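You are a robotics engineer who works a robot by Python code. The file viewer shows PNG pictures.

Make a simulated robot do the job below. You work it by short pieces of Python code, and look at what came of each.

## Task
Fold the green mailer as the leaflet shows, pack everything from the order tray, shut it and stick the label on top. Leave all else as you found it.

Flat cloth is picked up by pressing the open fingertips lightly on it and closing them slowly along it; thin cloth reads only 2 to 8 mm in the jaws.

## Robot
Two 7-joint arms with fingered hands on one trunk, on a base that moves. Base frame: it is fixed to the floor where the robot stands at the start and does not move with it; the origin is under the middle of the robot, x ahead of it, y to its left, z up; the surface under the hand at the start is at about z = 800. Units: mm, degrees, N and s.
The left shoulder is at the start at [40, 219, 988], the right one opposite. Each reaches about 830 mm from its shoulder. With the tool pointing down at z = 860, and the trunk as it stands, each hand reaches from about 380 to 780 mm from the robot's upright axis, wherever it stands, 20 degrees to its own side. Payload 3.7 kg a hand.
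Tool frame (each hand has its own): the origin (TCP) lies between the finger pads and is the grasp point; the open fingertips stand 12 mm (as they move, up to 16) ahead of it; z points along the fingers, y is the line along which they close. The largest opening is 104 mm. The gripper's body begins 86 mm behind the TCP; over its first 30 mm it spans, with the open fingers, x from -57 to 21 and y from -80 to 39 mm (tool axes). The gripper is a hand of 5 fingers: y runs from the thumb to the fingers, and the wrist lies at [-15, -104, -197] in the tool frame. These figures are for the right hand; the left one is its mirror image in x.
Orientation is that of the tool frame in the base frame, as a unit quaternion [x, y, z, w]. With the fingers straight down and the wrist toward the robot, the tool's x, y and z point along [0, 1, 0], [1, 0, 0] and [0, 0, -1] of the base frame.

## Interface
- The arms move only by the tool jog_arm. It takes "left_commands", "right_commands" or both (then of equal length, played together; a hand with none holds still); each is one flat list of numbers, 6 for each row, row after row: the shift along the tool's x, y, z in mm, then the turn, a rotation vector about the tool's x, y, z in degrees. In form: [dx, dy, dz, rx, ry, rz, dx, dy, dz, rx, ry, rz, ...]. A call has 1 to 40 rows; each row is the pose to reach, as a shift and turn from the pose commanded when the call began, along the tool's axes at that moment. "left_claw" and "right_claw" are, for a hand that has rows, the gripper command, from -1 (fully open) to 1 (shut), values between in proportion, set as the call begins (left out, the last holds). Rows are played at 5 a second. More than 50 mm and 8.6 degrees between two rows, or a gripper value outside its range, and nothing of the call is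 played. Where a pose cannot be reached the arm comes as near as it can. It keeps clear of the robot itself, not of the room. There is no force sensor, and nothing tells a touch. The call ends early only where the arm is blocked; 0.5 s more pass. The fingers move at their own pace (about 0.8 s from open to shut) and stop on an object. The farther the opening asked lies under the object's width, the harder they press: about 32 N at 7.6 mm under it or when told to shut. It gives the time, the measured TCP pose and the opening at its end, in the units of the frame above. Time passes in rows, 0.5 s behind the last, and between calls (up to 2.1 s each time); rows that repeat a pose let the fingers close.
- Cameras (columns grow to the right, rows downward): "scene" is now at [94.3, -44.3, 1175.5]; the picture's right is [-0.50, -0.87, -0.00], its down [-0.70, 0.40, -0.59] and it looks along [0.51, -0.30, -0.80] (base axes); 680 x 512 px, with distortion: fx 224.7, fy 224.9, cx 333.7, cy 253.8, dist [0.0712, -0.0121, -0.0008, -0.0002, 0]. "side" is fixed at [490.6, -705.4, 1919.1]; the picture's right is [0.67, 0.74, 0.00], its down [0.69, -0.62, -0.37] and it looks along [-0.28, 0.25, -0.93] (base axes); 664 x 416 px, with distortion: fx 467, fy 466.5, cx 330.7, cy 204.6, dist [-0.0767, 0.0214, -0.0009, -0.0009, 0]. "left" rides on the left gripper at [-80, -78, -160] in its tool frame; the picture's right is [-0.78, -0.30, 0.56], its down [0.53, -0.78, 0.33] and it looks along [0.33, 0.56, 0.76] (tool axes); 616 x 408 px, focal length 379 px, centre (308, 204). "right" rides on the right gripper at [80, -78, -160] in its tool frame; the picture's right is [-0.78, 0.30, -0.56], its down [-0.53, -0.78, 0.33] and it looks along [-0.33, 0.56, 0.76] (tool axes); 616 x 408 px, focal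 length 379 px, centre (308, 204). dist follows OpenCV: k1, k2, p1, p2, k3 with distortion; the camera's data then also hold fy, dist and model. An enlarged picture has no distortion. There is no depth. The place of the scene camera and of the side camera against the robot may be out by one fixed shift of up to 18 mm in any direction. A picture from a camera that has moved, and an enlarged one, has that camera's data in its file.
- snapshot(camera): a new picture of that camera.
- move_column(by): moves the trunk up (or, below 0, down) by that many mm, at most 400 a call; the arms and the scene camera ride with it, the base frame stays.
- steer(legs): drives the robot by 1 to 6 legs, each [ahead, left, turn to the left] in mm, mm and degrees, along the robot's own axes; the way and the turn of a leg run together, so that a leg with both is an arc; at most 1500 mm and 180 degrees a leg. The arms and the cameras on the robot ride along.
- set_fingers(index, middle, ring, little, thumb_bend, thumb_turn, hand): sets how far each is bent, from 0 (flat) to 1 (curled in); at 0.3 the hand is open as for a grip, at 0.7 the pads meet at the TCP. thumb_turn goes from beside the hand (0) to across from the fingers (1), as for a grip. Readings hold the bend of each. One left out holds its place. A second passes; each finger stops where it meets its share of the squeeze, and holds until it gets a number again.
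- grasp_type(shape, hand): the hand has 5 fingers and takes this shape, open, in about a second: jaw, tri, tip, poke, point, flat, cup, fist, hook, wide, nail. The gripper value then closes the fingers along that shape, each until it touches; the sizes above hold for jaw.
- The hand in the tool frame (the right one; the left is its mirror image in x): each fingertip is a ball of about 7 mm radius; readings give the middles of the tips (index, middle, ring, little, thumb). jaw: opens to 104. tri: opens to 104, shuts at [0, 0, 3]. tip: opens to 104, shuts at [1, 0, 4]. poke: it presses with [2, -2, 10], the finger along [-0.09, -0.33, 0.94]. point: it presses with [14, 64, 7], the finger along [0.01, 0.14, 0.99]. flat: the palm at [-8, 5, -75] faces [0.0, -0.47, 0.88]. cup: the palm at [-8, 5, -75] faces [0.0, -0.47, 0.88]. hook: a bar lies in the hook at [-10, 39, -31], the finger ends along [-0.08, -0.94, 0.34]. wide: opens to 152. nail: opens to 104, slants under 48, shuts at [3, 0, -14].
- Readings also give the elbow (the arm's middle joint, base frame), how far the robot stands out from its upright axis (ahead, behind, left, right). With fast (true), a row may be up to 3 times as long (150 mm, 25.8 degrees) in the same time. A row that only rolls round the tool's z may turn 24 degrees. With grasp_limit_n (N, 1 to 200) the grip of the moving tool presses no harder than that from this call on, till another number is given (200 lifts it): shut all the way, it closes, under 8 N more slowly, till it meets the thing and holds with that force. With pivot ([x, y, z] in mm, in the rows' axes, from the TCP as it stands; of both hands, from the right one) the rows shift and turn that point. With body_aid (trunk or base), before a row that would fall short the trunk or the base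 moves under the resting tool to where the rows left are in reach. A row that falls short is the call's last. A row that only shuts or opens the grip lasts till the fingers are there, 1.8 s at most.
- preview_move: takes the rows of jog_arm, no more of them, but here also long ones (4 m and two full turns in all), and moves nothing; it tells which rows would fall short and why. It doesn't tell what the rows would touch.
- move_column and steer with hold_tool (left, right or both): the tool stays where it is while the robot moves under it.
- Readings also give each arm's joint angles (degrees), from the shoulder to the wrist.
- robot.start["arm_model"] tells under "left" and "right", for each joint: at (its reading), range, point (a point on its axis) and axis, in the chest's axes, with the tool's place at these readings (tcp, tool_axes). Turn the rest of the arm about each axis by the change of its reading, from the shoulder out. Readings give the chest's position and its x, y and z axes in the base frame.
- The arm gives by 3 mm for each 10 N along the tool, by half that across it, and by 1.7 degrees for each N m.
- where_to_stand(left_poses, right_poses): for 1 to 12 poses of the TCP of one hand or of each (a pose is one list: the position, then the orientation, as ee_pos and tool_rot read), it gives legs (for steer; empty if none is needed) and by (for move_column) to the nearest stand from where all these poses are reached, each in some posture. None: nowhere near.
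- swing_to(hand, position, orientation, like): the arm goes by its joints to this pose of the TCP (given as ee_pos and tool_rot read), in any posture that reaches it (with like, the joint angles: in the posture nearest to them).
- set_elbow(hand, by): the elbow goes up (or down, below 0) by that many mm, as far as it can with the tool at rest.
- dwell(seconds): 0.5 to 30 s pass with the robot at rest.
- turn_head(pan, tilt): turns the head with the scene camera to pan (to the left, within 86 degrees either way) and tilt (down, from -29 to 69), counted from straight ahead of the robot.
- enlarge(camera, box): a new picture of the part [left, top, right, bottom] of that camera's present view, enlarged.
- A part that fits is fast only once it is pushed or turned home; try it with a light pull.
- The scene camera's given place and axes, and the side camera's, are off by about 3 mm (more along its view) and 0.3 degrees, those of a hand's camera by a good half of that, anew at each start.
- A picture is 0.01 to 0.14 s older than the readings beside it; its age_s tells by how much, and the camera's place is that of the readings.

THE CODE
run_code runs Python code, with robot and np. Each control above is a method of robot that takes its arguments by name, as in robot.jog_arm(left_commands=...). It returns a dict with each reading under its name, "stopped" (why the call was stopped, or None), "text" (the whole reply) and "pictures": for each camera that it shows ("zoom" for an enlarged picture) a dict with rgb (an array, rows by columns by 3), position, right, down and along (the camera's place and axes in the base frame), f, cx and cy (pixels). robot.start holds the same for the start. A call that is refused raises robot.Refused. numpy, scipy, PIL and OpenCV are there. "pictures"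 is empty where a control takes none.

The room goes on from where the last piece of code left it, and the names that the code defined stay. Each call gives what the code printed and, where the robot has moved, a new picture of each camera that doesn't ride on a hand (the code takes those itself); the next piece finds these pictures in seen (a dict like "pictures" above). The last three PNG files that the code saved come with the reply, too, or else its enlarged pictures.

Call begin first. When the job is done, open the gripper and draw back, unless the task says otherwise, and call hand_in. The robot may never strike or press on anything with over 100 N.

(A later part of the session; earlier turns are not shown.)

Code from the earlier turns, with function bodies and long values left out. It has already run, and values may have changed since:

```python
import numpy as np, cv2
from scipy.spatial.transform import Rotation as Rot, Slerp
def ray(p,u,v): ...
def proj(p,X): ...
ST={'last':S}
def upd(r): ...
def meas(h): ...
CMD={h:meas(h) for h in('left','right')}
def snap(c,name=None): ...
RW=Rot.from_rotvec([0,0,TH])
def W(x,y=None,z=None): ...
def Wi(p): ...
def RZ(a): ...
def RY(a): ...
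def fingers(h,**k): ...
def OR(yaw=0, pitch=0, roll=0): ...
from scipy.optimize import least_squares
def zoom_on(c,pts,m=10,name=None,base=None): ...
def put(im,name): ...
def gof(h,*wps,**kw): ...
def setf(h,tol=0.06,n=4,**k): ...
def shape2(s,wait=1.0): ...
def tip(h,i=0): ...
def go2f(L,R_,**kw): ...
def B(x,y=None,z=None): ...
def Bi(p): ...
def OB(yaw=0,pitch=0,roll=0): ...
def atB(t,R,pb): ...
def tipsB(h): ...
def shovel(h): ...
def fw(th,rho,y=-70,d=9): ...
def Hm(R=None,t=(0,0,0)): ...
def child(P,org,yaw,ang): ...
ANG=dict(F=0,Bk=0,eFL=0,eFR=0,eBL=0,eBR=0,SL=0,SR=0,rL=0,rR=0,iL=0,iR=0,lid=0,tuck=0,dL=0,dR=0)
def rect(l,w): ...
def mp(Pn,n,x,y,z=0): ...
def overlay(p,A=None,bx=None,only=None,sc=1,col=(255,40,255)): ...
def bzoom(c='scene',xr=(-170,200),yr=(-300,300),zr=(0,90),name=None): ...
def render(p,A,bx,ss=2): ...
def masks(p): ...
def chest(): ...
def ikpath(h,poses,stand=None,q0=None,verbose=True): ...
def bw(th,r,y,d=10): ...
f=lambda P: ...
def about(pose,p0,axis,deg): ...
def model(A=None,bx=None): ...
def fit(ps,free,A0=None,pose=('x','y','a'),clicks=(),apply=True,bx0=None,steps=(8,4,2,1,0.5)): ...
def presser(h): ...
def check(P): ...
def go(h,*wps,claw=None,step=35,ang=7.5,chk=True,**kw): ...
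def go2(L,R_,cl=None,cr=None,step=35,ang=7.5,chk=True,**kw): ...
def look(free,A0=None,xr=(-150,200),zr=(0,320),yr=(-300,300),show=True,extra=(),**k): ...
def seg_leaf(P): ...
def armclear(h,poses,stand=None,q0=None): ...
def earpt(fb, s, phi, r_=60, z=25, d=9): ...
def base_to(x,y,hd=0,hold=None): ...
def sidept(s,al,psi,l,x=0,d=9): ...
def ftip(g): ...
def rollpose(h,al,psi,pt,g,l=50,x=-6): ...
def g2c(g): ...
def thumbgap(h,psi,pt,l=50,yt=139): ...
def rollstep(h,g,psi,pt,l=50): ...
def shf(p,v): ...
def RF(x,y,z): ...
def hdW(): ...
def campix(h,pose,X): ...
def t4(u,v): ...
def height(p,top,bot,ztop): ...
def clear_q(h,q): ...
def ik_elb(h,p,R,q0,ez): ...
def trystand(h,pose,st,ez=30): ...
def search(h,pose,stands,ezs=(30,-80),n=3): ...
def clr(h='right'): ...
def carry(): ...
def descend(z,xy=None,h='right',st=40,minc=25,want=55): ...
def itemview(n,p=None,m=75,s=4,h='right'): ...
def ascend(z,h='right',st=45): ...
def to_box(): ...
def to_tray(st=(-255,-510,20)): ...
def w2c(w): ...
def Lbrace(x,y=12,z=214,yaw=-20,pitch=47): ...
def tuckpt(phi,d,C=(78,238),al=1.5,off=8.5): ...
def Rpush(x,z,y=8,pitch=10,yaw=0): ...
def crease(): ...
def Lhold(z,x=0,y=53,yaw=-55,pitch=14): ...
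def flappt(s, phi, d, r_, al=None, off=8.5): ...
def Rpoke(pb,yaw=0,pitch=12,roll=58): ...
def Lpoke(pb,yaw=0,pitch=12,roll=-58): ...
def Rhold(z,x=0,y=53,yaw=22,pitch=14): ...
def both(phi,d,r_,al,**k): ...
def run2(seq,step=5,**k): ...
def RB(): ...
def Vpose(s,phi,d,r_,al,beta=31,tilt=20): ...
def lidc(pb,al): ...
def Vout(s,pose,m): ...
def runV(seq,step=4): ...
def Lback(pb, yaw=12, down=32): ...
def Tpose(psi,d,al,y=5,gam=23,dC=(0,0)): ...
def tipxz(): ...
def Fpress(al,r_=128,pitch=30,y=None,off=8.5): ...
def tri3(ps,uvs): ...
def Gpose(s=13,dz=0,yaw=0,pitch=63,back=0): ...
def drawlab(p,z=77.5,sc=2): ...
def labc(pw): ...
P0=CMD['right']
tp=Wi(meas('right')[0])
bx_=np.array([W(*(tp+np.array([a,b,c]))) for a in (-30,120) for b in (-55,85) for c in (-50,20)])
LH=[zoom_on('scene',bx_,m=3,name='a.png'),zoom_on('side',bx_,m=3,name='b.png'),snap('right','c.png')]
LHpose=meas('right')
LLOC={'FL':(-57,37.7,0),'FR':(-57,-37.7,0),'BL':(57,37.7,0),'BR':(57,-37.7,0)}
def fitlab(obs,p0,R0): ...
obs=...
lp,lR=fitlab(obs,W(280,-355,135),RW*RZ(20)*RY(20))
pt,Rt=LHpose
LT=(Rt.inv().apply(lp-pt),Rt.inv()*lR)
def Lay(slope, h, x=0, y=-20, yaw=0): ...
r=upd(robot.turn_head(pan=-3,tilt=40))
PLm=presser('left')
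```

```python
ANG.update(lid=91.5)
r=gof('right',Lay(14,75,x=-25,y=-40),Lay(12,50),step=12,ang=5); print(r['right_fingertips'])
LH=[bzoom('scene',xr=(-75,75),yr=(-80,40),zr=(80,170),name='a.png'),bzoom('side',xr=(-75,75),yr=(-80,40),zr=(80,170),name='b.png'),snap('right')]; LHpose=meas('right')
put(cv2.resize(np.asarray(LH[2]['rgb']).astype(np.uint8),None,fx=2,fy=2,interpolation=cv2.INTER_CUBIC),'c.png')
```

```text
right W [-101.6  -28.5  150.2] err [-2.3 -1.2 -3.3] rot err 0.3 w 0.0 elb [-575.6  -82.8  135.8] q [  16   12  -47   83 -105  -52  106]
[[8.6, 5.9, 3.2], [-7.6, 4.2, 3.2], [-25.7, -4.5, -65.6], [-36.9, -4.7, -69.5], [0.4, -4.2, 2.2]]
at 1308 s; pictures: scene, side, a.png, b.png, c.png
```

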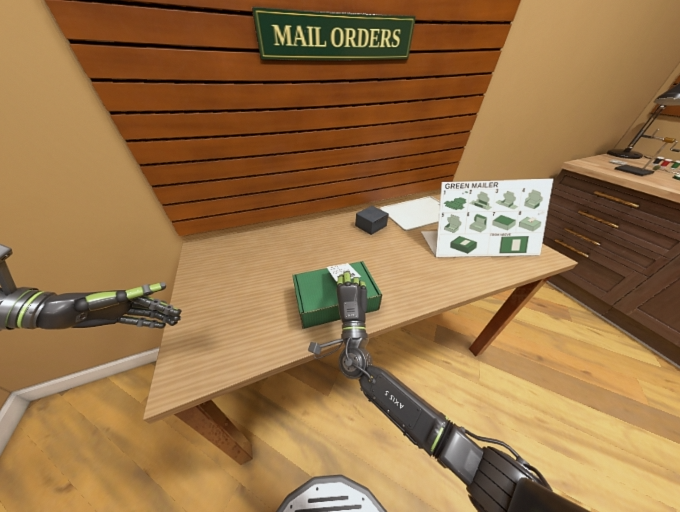

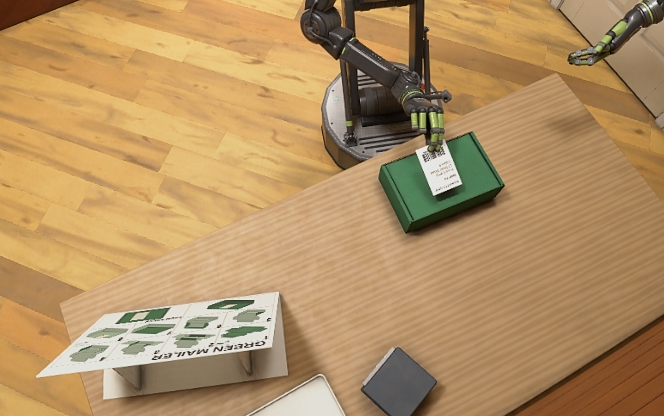

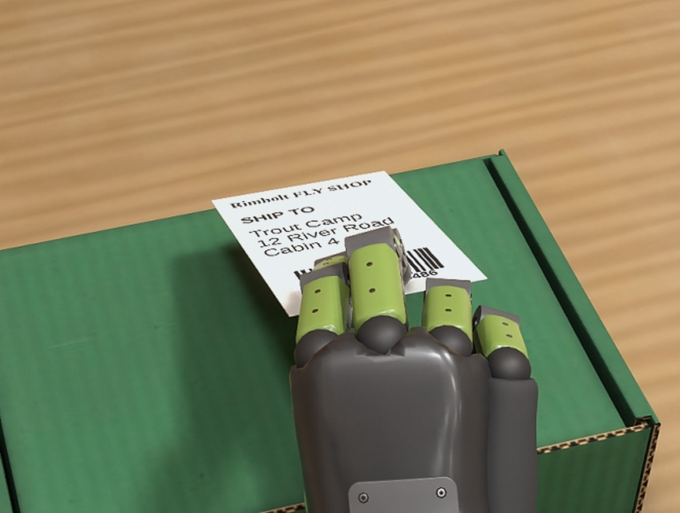

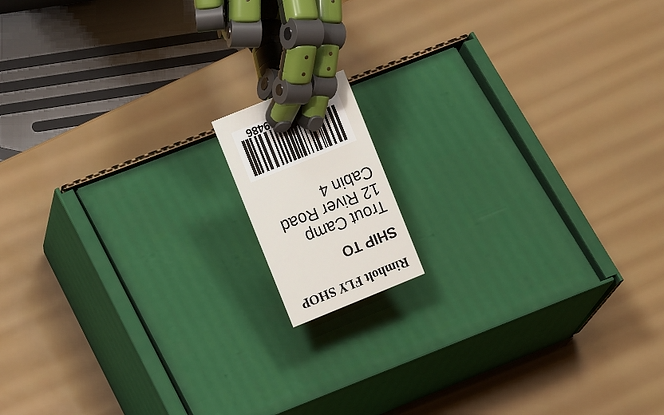

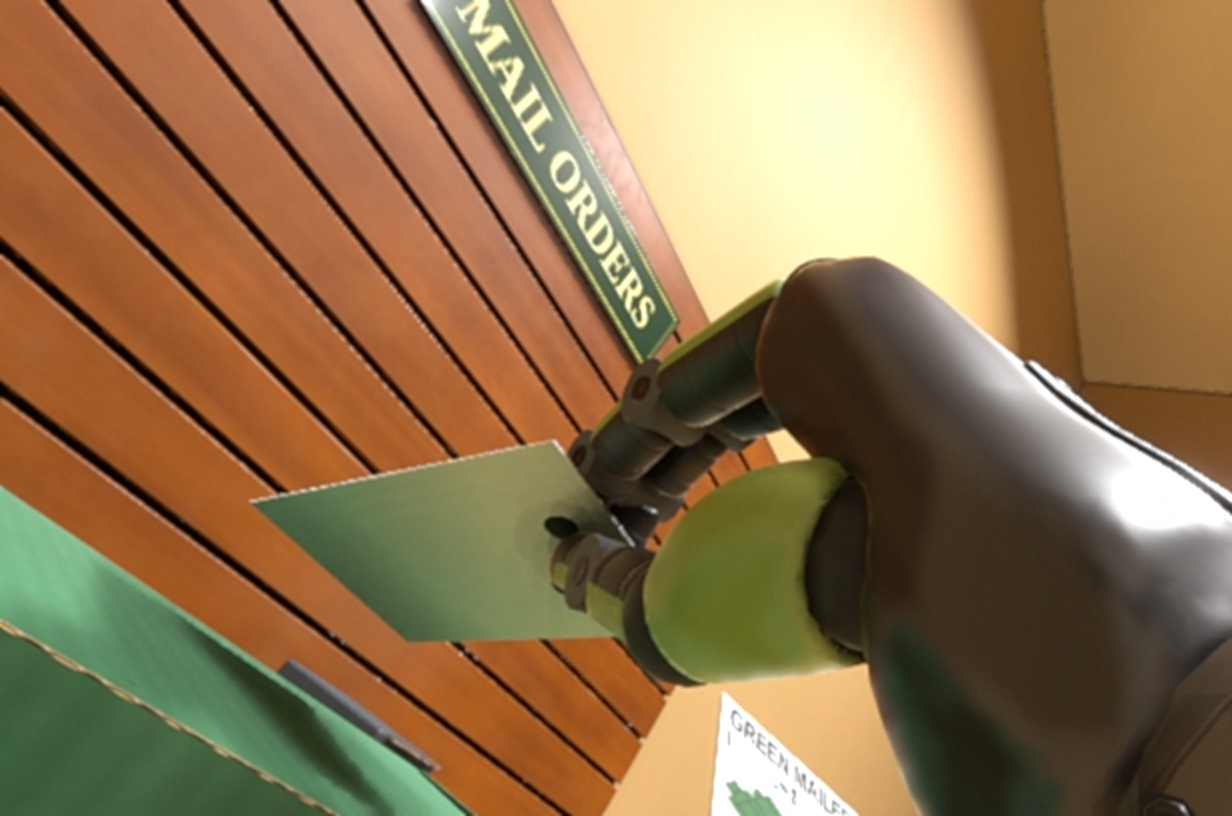

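```python
obs=[(LH[1],'FL',(342,70)),(LH[1],'FR',(211,121)),(LH[1],'BL',(425,274)),(LH[1],'BR',(293,327)),(LH[0],'BL',(211,199)),(LH[0],'FL',(290,317)),(LH[0],'BR',(386,171)),(LH[0],'FR',(487,279)),(LH[2],'BL',(124.5,250.5)),(LH[2],'FL',(277.5,219.5)),(LH[2],'BR',(204,320))]
pt,Rt=LHpose
lp,lR=fitlab(obs,pt+Rt.apply(LT[0]),Rt*LT[1])
print(Bi(lp),(RB().inv()*lR).as_euler('ZYX',degrees=True))
LT=(Rt.inv().apply(lp-pt),Rt.inv()*lR); print('pinch in label',LT[1].inv().apply(np.array([0.7,0,3])-LT[0]))
for sl in (14,17,20):
    p,R=Lay(sl,0); print(sl,'TCP',Bi(p).round(),'thumb tip',Bi(p+R.apply([0.7,-5,2])).round(),'thumb mid',[Bi(p+R.apply(v)).round() for v in ([0,-18,-25],[0,-35,-55],[0,-50,-90])],'wrist',Bi(p+R.apply([-15,-104,-197])).round(),'cam',Bi(p+R.apply([80,-78,-160])).round())
# thumb outline in the tool frame from the hand picture (plane x=0)
pc=LH[2]
for uv in [(275,283),(286,302),(311,318),(335,341),(352,342),(400,335),(432,330)]:
    o,d=ray(pc,*uv); o_=Rt.inv().apply(o-pt); d_=Rt.inv().apply(d); t_=(3-o_[0])/d_[0]; print(uv,(o_+t_*d_).round())
```

```text
res 2.0
[ -3.5 -22.5 134.2] [ 1.  20.7  2.2]
pinch in label [-44.7   1.6  -0.6]
14 TCP [-45. -18. 106.] thumb tip [-43. -19. 101.] thumb mid [array([-71., -11.,  90.]), array([-101.,   -2.,   76.]), array([-135.,    8.,   65.])] wrist [-248.   26.   24.] cam [-177.  104.   30.]
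17 TCP [-43. -18. 111.] thumb tip [-42. -19. 106.] thumb mid [array([-70., -11.,  97.]), array([-101.,   -2.,   85.]), array([-136.,    8.,   75.])] wrist [-250.   26.   40.] cam [-179.  104.   43.]
20 TCP [-42. -18. 116.] thumb tip [-41. -19. 111.] thumb mid [array([-69., -11., 104.]), array([-101.,   -2.,   93.]), array([-136.,    8.,   85.])] wrist [-252.   26.   56.] cam [-181.  104.   55.]
(275, 283) [ 3. -3. 19.]
(286, 302) [  3. -17.  -1.]
(311, 318) [  3. -28. -28.]
(335, 341) [  3. -38. -48.]
(352, 342) [  3. -39. -58.]
(400, 335) [  3. -38. -79.]
(432, 330) [  3. -38. -90.]
at 1308 s; pictures: none, as the robot has not moved
```

```python
r=gof('right',Lay(20,25),step=8,quiet=True)
r=gof('right',Lay(20,5,x=1),step=4)
def labnow():
    pt,Rt=meas('right'); c=pt+Rt.apply(LT[0]); R=Rt*LT[1]; return {k:Bi(c+R.apply(v)).round(1) for k,v in LLOC.items()}
print(labnow())
def target(p,col=(255,0,255)):
    im=np.asarray(p['rgb']).astype(np.uint8).copy(); c=np.array([B(57*a,-20+37.7*b,81.5) for a,b in [(1,1),(1,-1),(-1,-1),(-1,1)]]); uv=proj(p,c)
    cv2.polylines(im,[np.round(uv*8).astype(np.int32)],True,col,1,cv2.LINE_AA,3)
    c=np.array([B(83*a,129.3*b,80) for a,b in [(1,1),(1,-1),(-1,-1),(-1,1)]]); uv=proj(p,c); cv2.polylines(im,[np.round(uv*8).astype(np.int32)],True,(0,255,255),1,cv2.LINE_AA,3); return im
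def views():
    a=bzoom('scene',xr=(-85,85),yr=(-130,130),zr=(80,110)); b=bzoom('side',xr=(-85,85),yr=(-130,130),zr=(80,110)); c=snap('right')
    put(target(a),'a.png'); put(target(b),'b.png'); put(cv2.resize(np.asarray(c['rgb']).astype(np.uint8),None,fx=2,fy=2,interpolation=cv2.INTER_CUBIC),'c.png'); return a,b,c
V=views()
```

```text
right W [-93.3 -26.7 122.5] err [ 0.3 -0.8  1.1] rot err 0.1 w 0.0 elb [-561.4  -78.   140. ] q [  19   11  -50   74 -110  -56  112]
{'FL': array([-48.8,  16.9, 126.5]), 'FR': array([-48.7, -58.5, 126.6]), 'BL': array([58.4, 17. , 87.6]), 'BR': array([ 58.5, -58.4,  87.6])}
at 1310 s; pictures: scene, side, a.png, b.png, c.png
```

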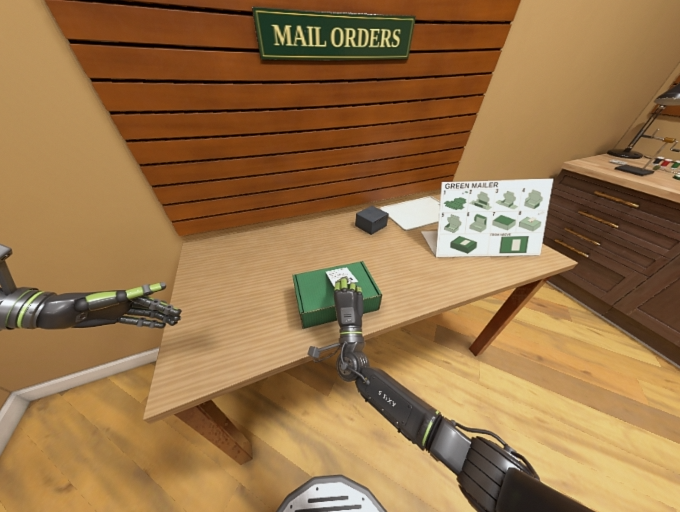

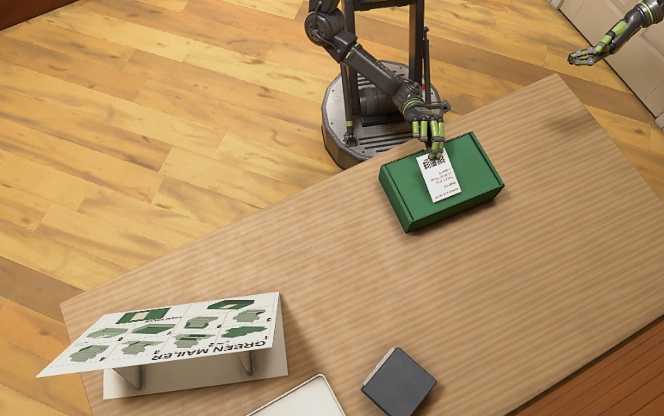

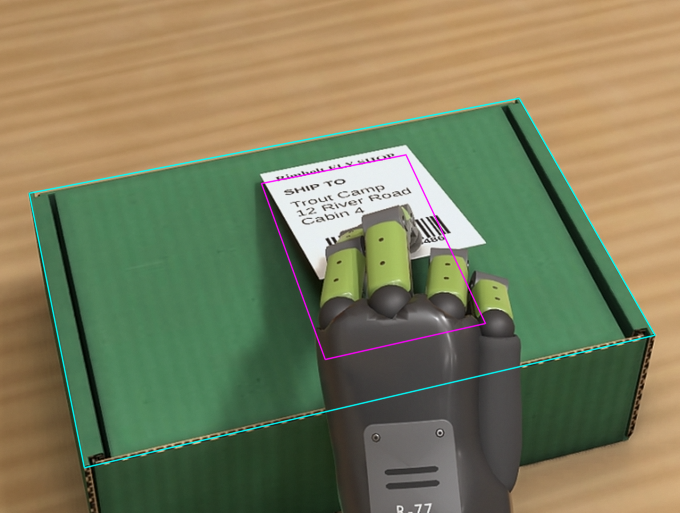

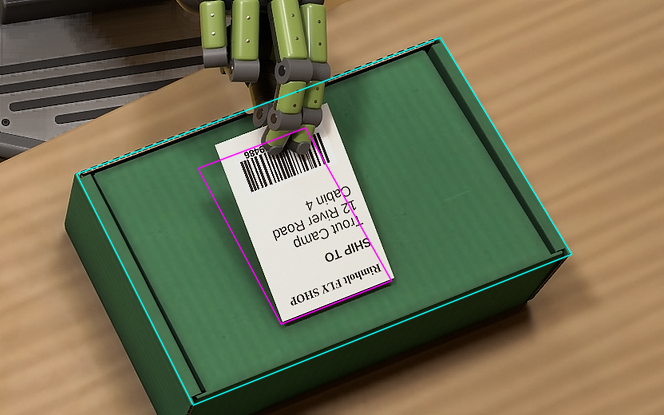

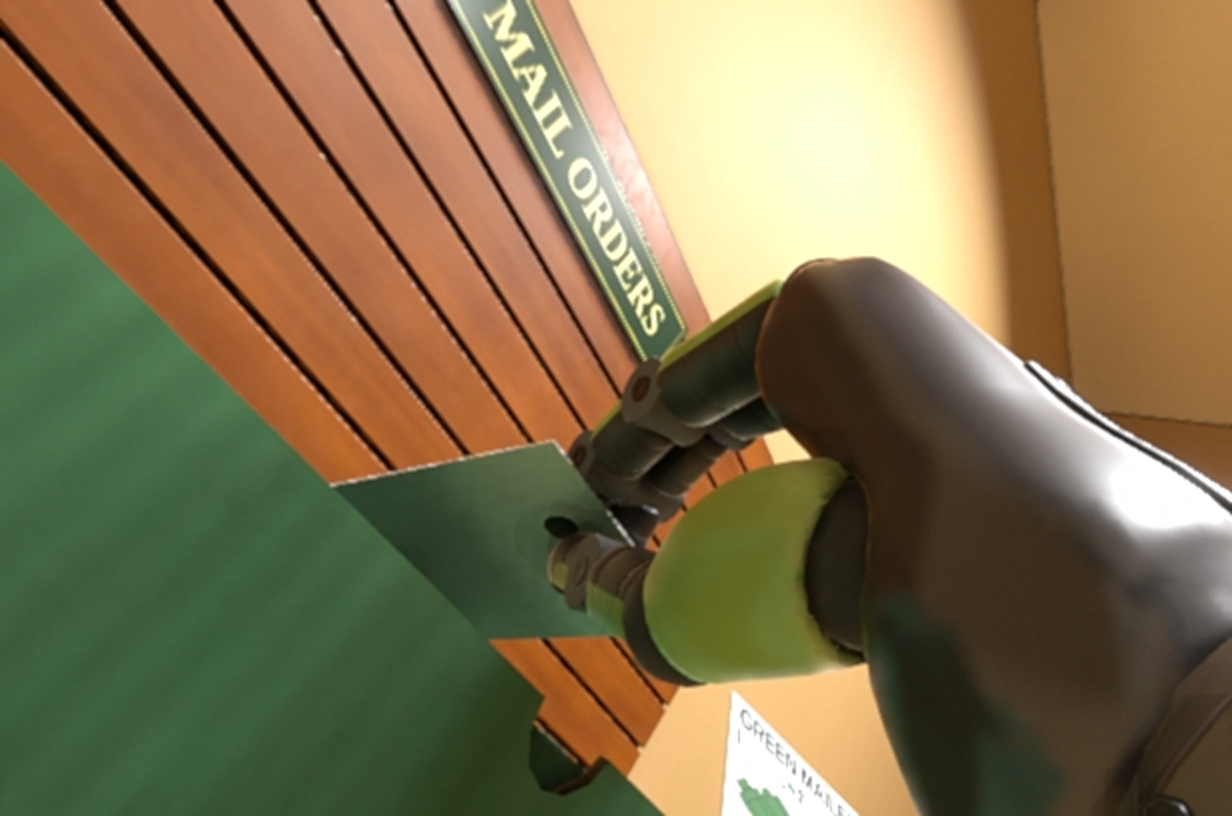

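```python
r=gof('right',shf(CMD['right'],np.array([0,0,-6.0])),step=2); print(labnow())
r=fingers('right',index=0.58,middle=0.58); print(r['right_fingertips'],r['right_bend'])
V=views()
```

```text
right W [-93.9 -25.1 114.7] err [-0.5  1.2 -1.3] rot err 0.2 w 0.0 elb [-562.   -78.8  136.9] q [  19   11  -50   72 -110  -57  113]
{'FL': array([-49.5,  18.5, 118.7]), 'FR': array([-49.5, -56.9, 118.9]), 'BL': array([57.6, 18.3, 79.5]), 'BR': array([ 57.5, -57.1,  79.7])}
[[5.7, 23.7, 4.0], [-8.5, 24.0, 4.4], [-25.7, -4.5, -65.6], [-36.3, -5.3, -70.7], [0.4, -4.2, 2.2]] [0.57, 0.57, 1.0, 1.0, 0.73, 1.0]
at 1312 s; pictures: scene, side, a.png, b.png, c.png
```

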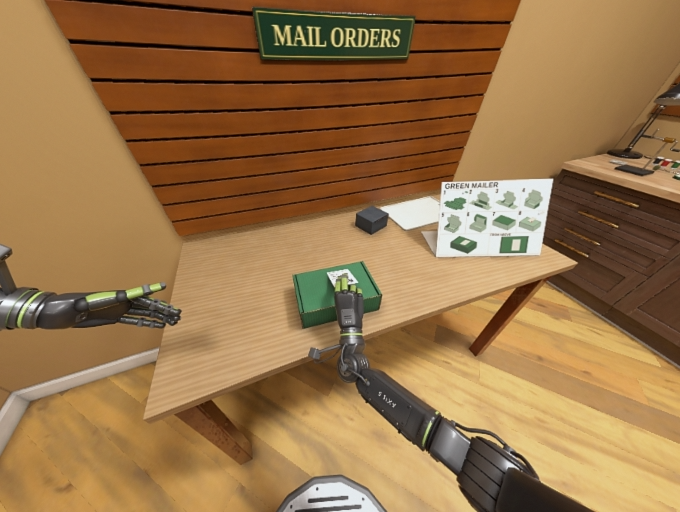

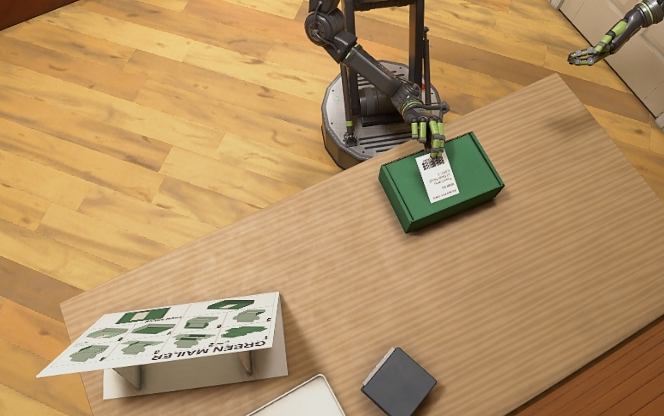

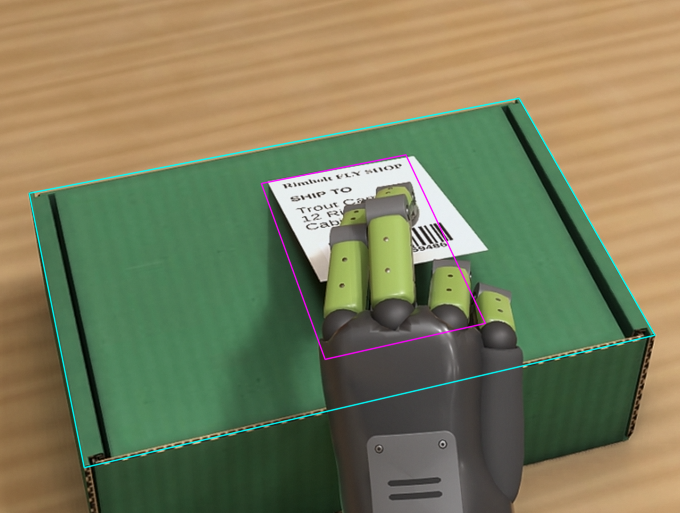

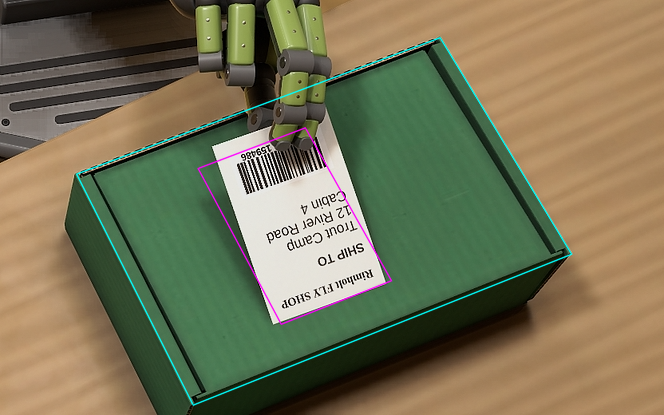

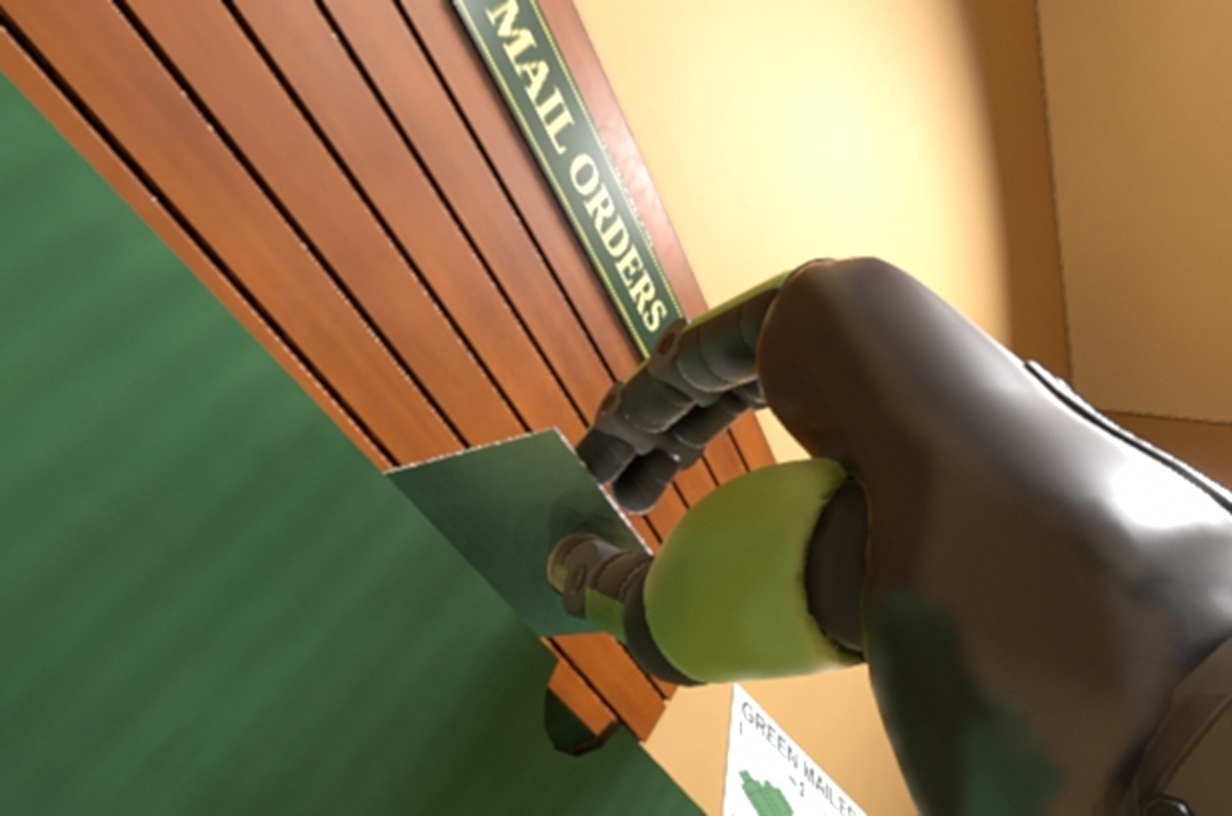

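```python
pt,Rt=CMD['right']; th=pt+Rt.apply(tip('right',4)); print(Bi(th))
P1=shf(about(CMD['right'],th,RB().apply([0,1,0]),14),RB().apply([-3.5,1.0,-12]))
r=gof('right',P1,step=3,ang=3); print(tipsB('right')[[0,1,4]])
a=bzoom('side',xr=(-85,85),yr=(-130,130),zr=(80,110)); im1=target(a)
r=gof('right',shf(CMD['right'],RB().apply([-5,0,0])),step=2); print(tipsB('right')[[0,1,4]])
V=views(); put(im1,'a.png')
```

```text
[-39.7 -18.7 110.8]
right W [-96.5 -24.8 102.5] err [-0.5 -0.4 -1. ] rot err 0.1 w 14.5 elb [-582.8  -69.   129.6] q [ 14  10 -43  84 -94 -43  91]
[[-27.6 -10.4 120. ]
 [-31.7 -25.5 124.7]
 [-43.7 -18.1  97.8]]
right W [-100.8  -25.2  102.7] err [ 0.4 -0.9 -0.3] rot err 0.1 w 14.5 elb [-587.7  -73.   125.9] q [ 13  10 -43  85 -94 -43  91]
[[-31.9 -11.1 120.2]
 [-36.1 -26.2 124.9]
 [-48.  -18.9  98. ]]
at 1315 s; pictures: scene, side, b.png, c.png, a.png
```

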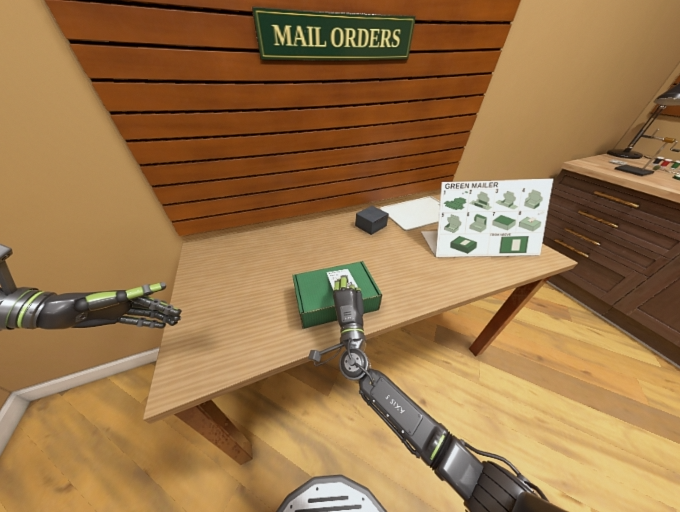

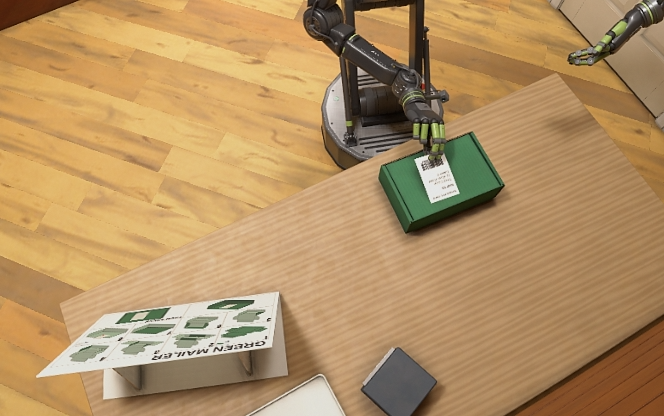

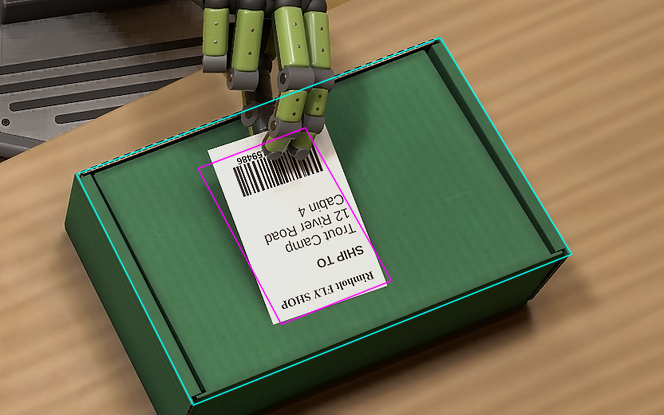

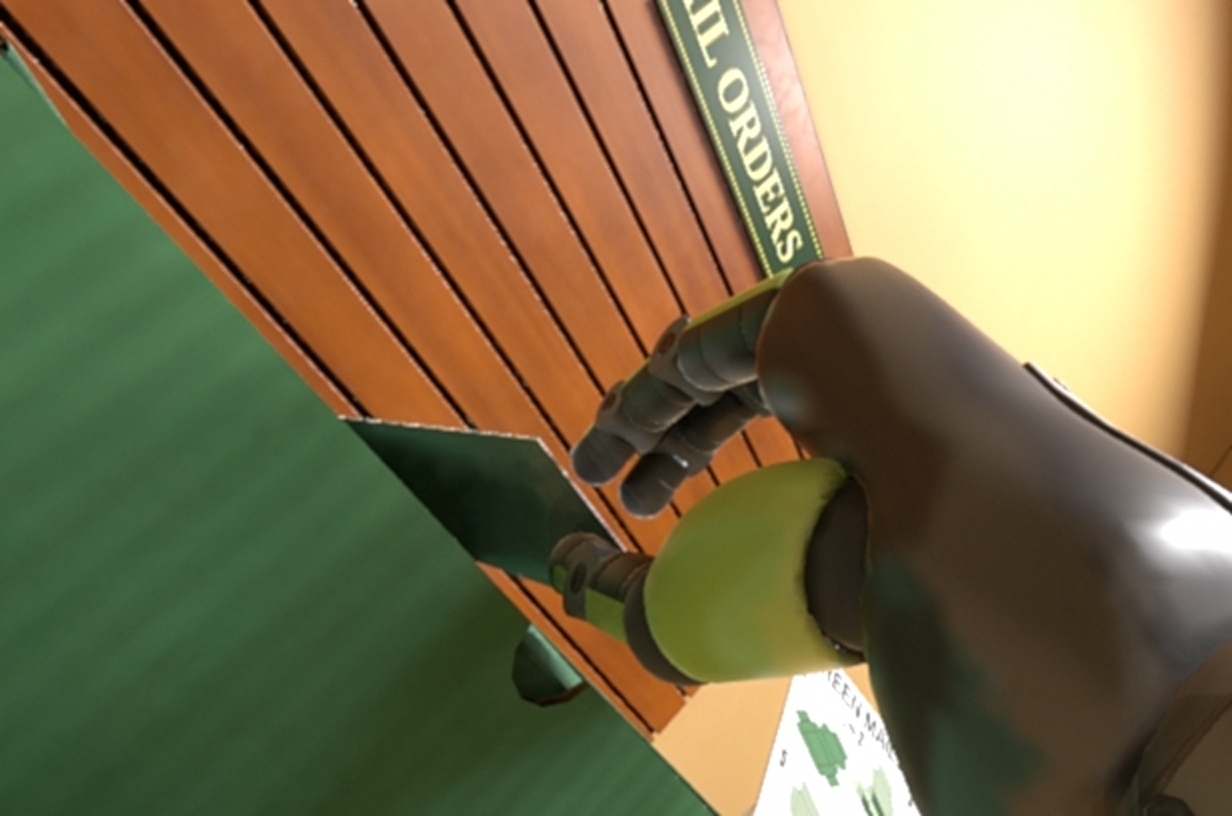

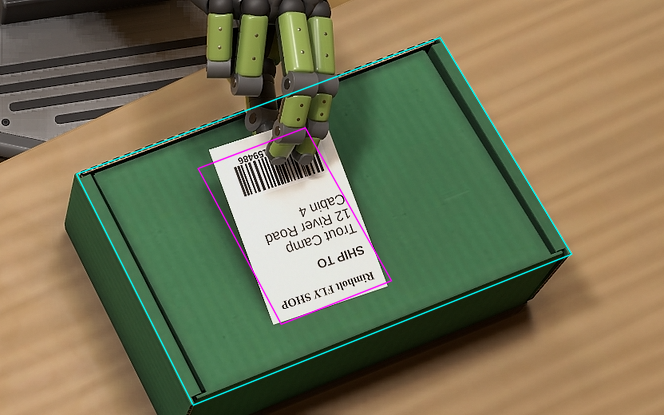

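```python
r=gof('right',shf(CMD['right'],RB().apply([-10,0,-3])),shf(CMD['right'],RB().apply([-30,0,-3])),step=2); print(tipsB('right')[[0,1,4]])
r=gof('right',shf(CMD['right'],RB().apply([-15,0,30])),step=8)
V=views()
```

```text
right W [-129.3  -22.6   99.2] err [ 1.6 -0.5 -0.6] rot err 0.0 w 14.5 elb [-614.2  -74.8  126.3] q [  8  13 -44  90 -95 -44  90]
[[-60.5 -11.  116.7]
 [-64.7 -26.2 121.4]
 [-76.6 -18.8  94.5]]
right W [-146.3  -19.6  130.7] err [-1.2  1.5  1.2] rot err 0.1 w 14.5 elb [-631.7  -75.5  123.7] q [  6  14 -42  99 -90 -43  81]
at 1320 s; pictures: scene, side, a.png, b.png, c.png
```

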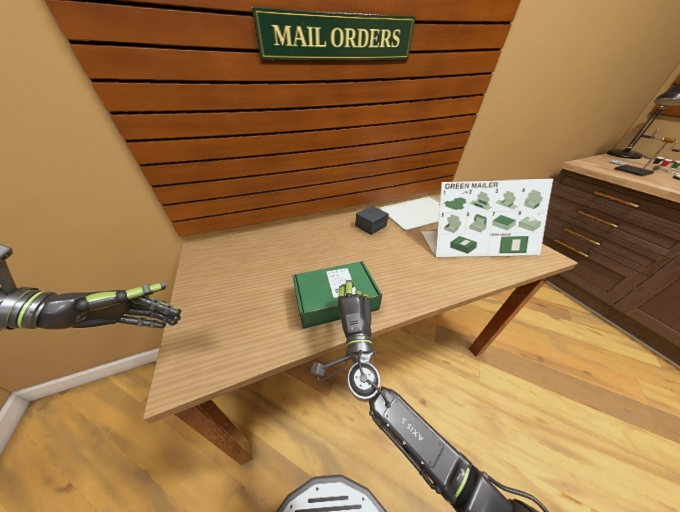

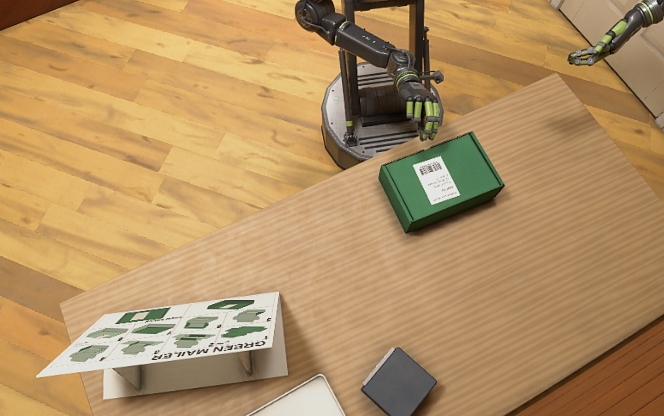

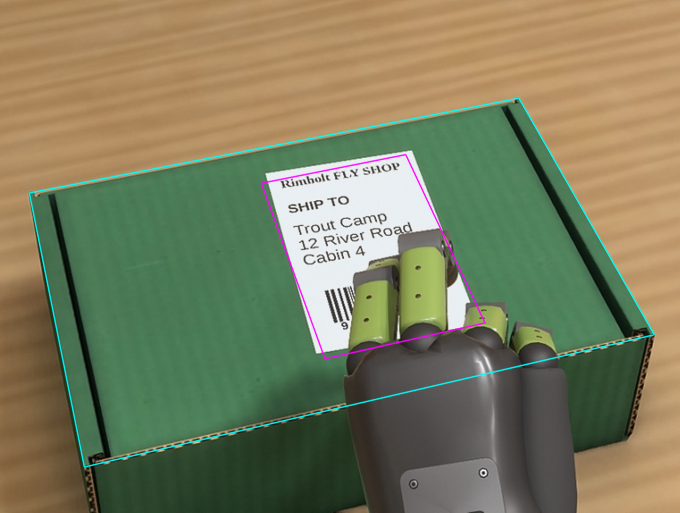

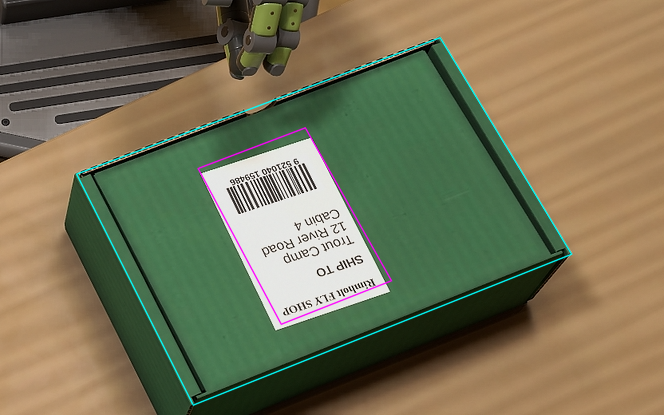

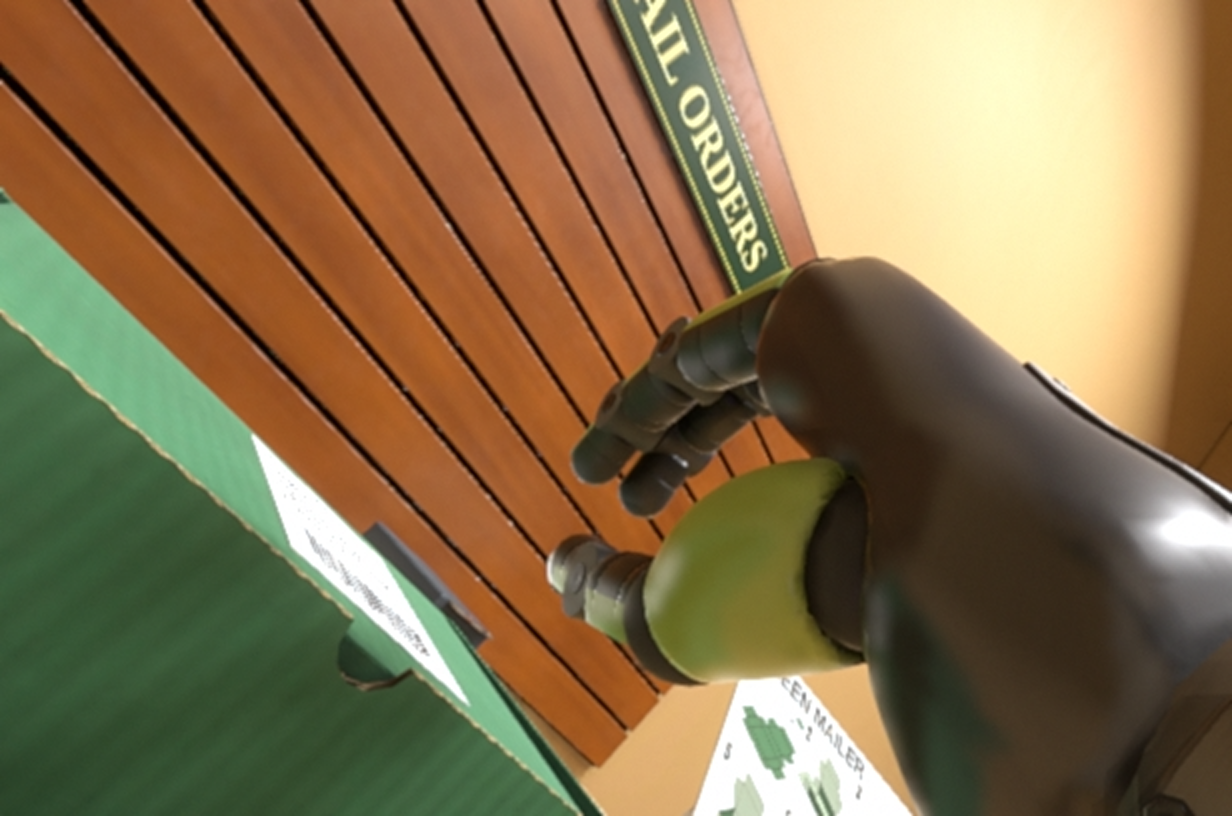

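```python
r=gof('right',(B(-70,-20,170),OB(0,40)),step=15)
PRm=presser('right')
def Pp(x,y,z,pitch=20): return atB(PRm,OB(0,pitch),(x,y,z))
r=gof('right',Pp(4,-23,125),step=15)
for (x,y) in [(4,-23),(45,-23),(-38,-23)]:
    r=gof('right',Pp(x,y,100),step=12,quiet=True)
    r=go('right',Pp(x,y,89),Pp(x,y,80.5),step=3); upd(robot.dwell(seconds=1.5)); print(tipsB('right')[:3])
    r=gof('right',Pp(x,y,100),step=6,quiet=True)
r=gof('right',Pp(-60,-100,170),step=15)
V=views()
```

```text
right W [-122.5  -24.9  171.1] err [0.5 0.4 1.1] rot err 0.4 w 14.5 elb [-580.2 -149.6  158.7] q [ 20  24 -39 114 -14 -49  45]
[[5.5, 54.1, 4.1], [-11.0, 58.2, 4.0], [-28.9, 60.2, -0.1], [-46.5, 50.8, -17.0], [40.6, 57.7, -46.8]]
right W [-104.3  -17.7  110.7] err [0.1 1.2 1.8] rot err 0.5 w 47.5 elb [-526.4 -148.8  182.7] q [ 31  21 -43 101   4 -61  37]
right W [-103.7  -20.3   68.7] err [ 0.7 -1.4  4.3] rot err 0.8 w 45.6 elb [-536.5 -138.   166.2] q [ 27  19 -43  96   0 -54  39]
[[  5.8  -6.4  86.3]
 [  6.3 -23.5  84.8]
 [  5.8 -41.8  89.9]]
right W [-63.5 -23.1  69. ] err [ 0.1 -0.6  4.6] rot err 1.1 w 46.6 elb [-507.  -131.8  181.5] q [ 33  16 -44  86   2 -50  37]
[[ 44.9  -5.9  88.1]
 [ 47.3 -24.1  86. ]
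 [ 45.3 -40.9  91.2]]
right W [-144.6  -15.6   68. ] err [ 1.6 -0.3  3.6] rot err 0.7 w 46.2 elb [-570.9 -146.7  159.7] q [ 22  23 -43 105  -3 -57  41]
[[-40.1  -5.4  83.4]
 [-36.9 -22.2  84.6]
 [-36.9 -40.4  88.9]]
right W [-175.4  -91.2  154.5] err [-0.5 -1.1  0.6] rot err 0.3 w 45.8 elb [-590.4 -217.5  206.1] q [ 26  38 -35 119  16 -65  37]
at 1349 s; pictures: scene, side, a.png, b.png, c.png
```

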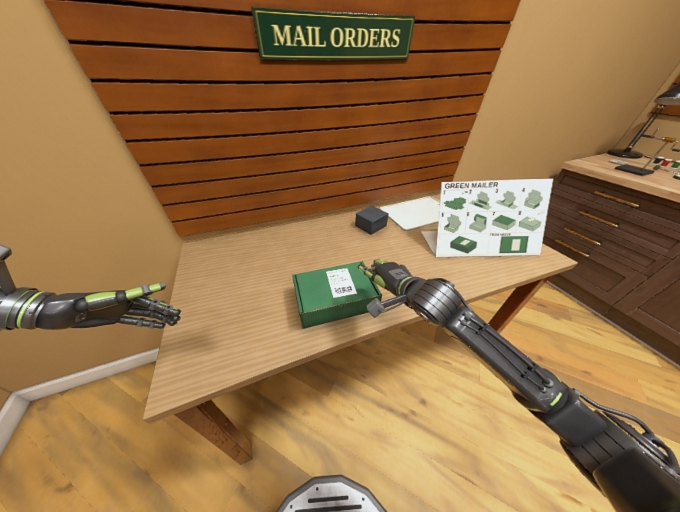

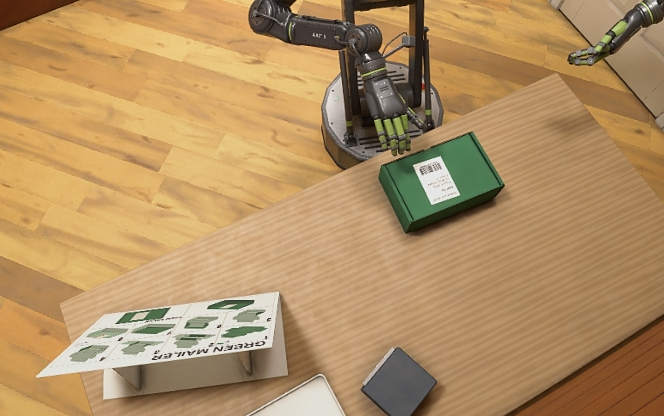

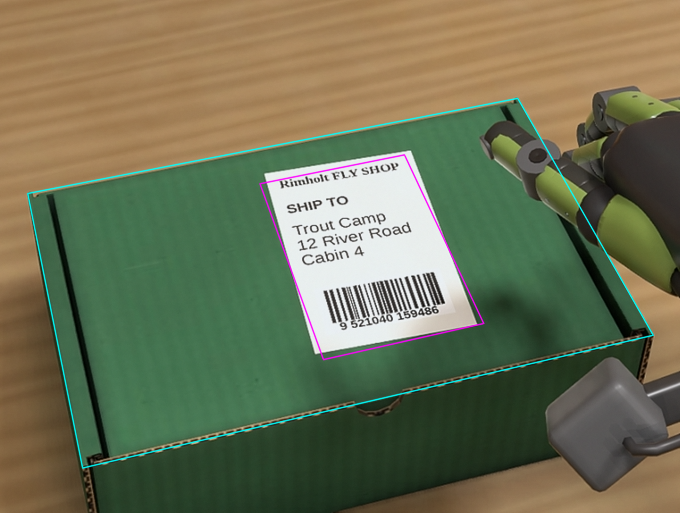

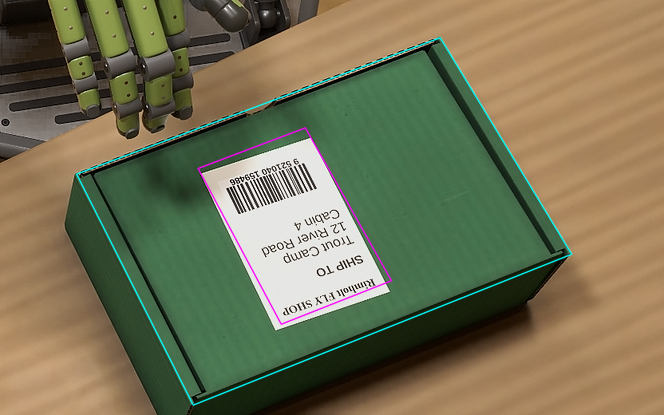

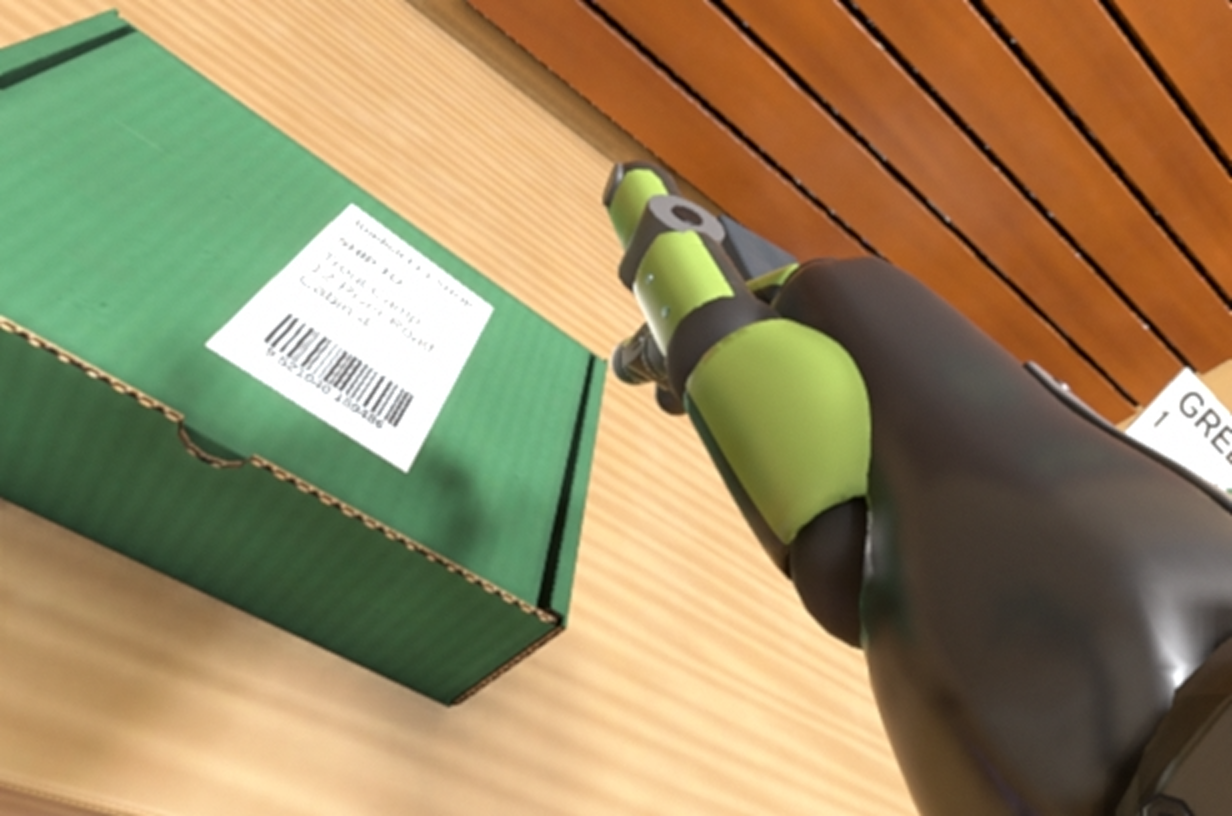

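```python
r=gof('right',Pp(-20,-45,125),step=15,quiet=True)
for (x,y) in [(-40,-46),(46,-50),(48,-9),(-38,-4)]:
    r=gof('right',Pp(x,y,99),step=12,quiet=True)
    r=go('right',Pp(x,y,88),Pp(x,y,80),step=3,quiet=True); upd(robot.dwell(seconds=1.0)); print(tipsB('right')[1])
    r=gof('right',Pp(x,y,99),step=6,quiet=True)
r=gof('right',Pp(12,-23,99),step=12,quiet=True)
r=go('right',Pp(12,-23,88),Pp(12,-23,83),step=3); print(tipsB('right')[1])
r=go('right',Pp(3,-23,83),step=1.5); print(tipsB('right')[1])
r=gof('right',Pp(3,-23,100),step=5,quiet=True)
r=gof('right',Pp(-60,-100,170),step=15)
ps=look([],xr=(-100,100),yr=(-150,150),zr=(0,110),show=False)
V=views()
```

```text
[-38.6 -44.3  84.6]
[ 47.8 -48.7  86.2]
[51.5 -7.2 87.6]
[-36.7  -2.6  84.6]
right W [-96.4 -21.7  67.5] err [ 0.1 -2.1  0.6] rot err 0.4 w 45.7 elb [-533.5 -136.4  169.4] q [ 28  19 -43  94   1 -54  38]
[ 13.6 -24.6  85.4]
right W [-105.7  -19.9   68.4] err [-0.4 -1.   1.5] rot err 0.6 w 45.7 elb [-539.6 -141.8  173.1] q [ 28  20 -44  97   1 -54  39]
[  3.4 -24.9  84. ]
right W [-176.8  -91.   153.7] err [-2.  -0.9 -0.2] rot err 0.1 w 46.6 elb [-589.9 -218.3  208.9] q [ 26  38 -35 118  17 -64  37]
fit {'x': -51.5, 'y': -11.5, 'a': -4.97} {} cost 4004
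at 1383 s; pictures: scene, side, a.png, b.png, c.png
```

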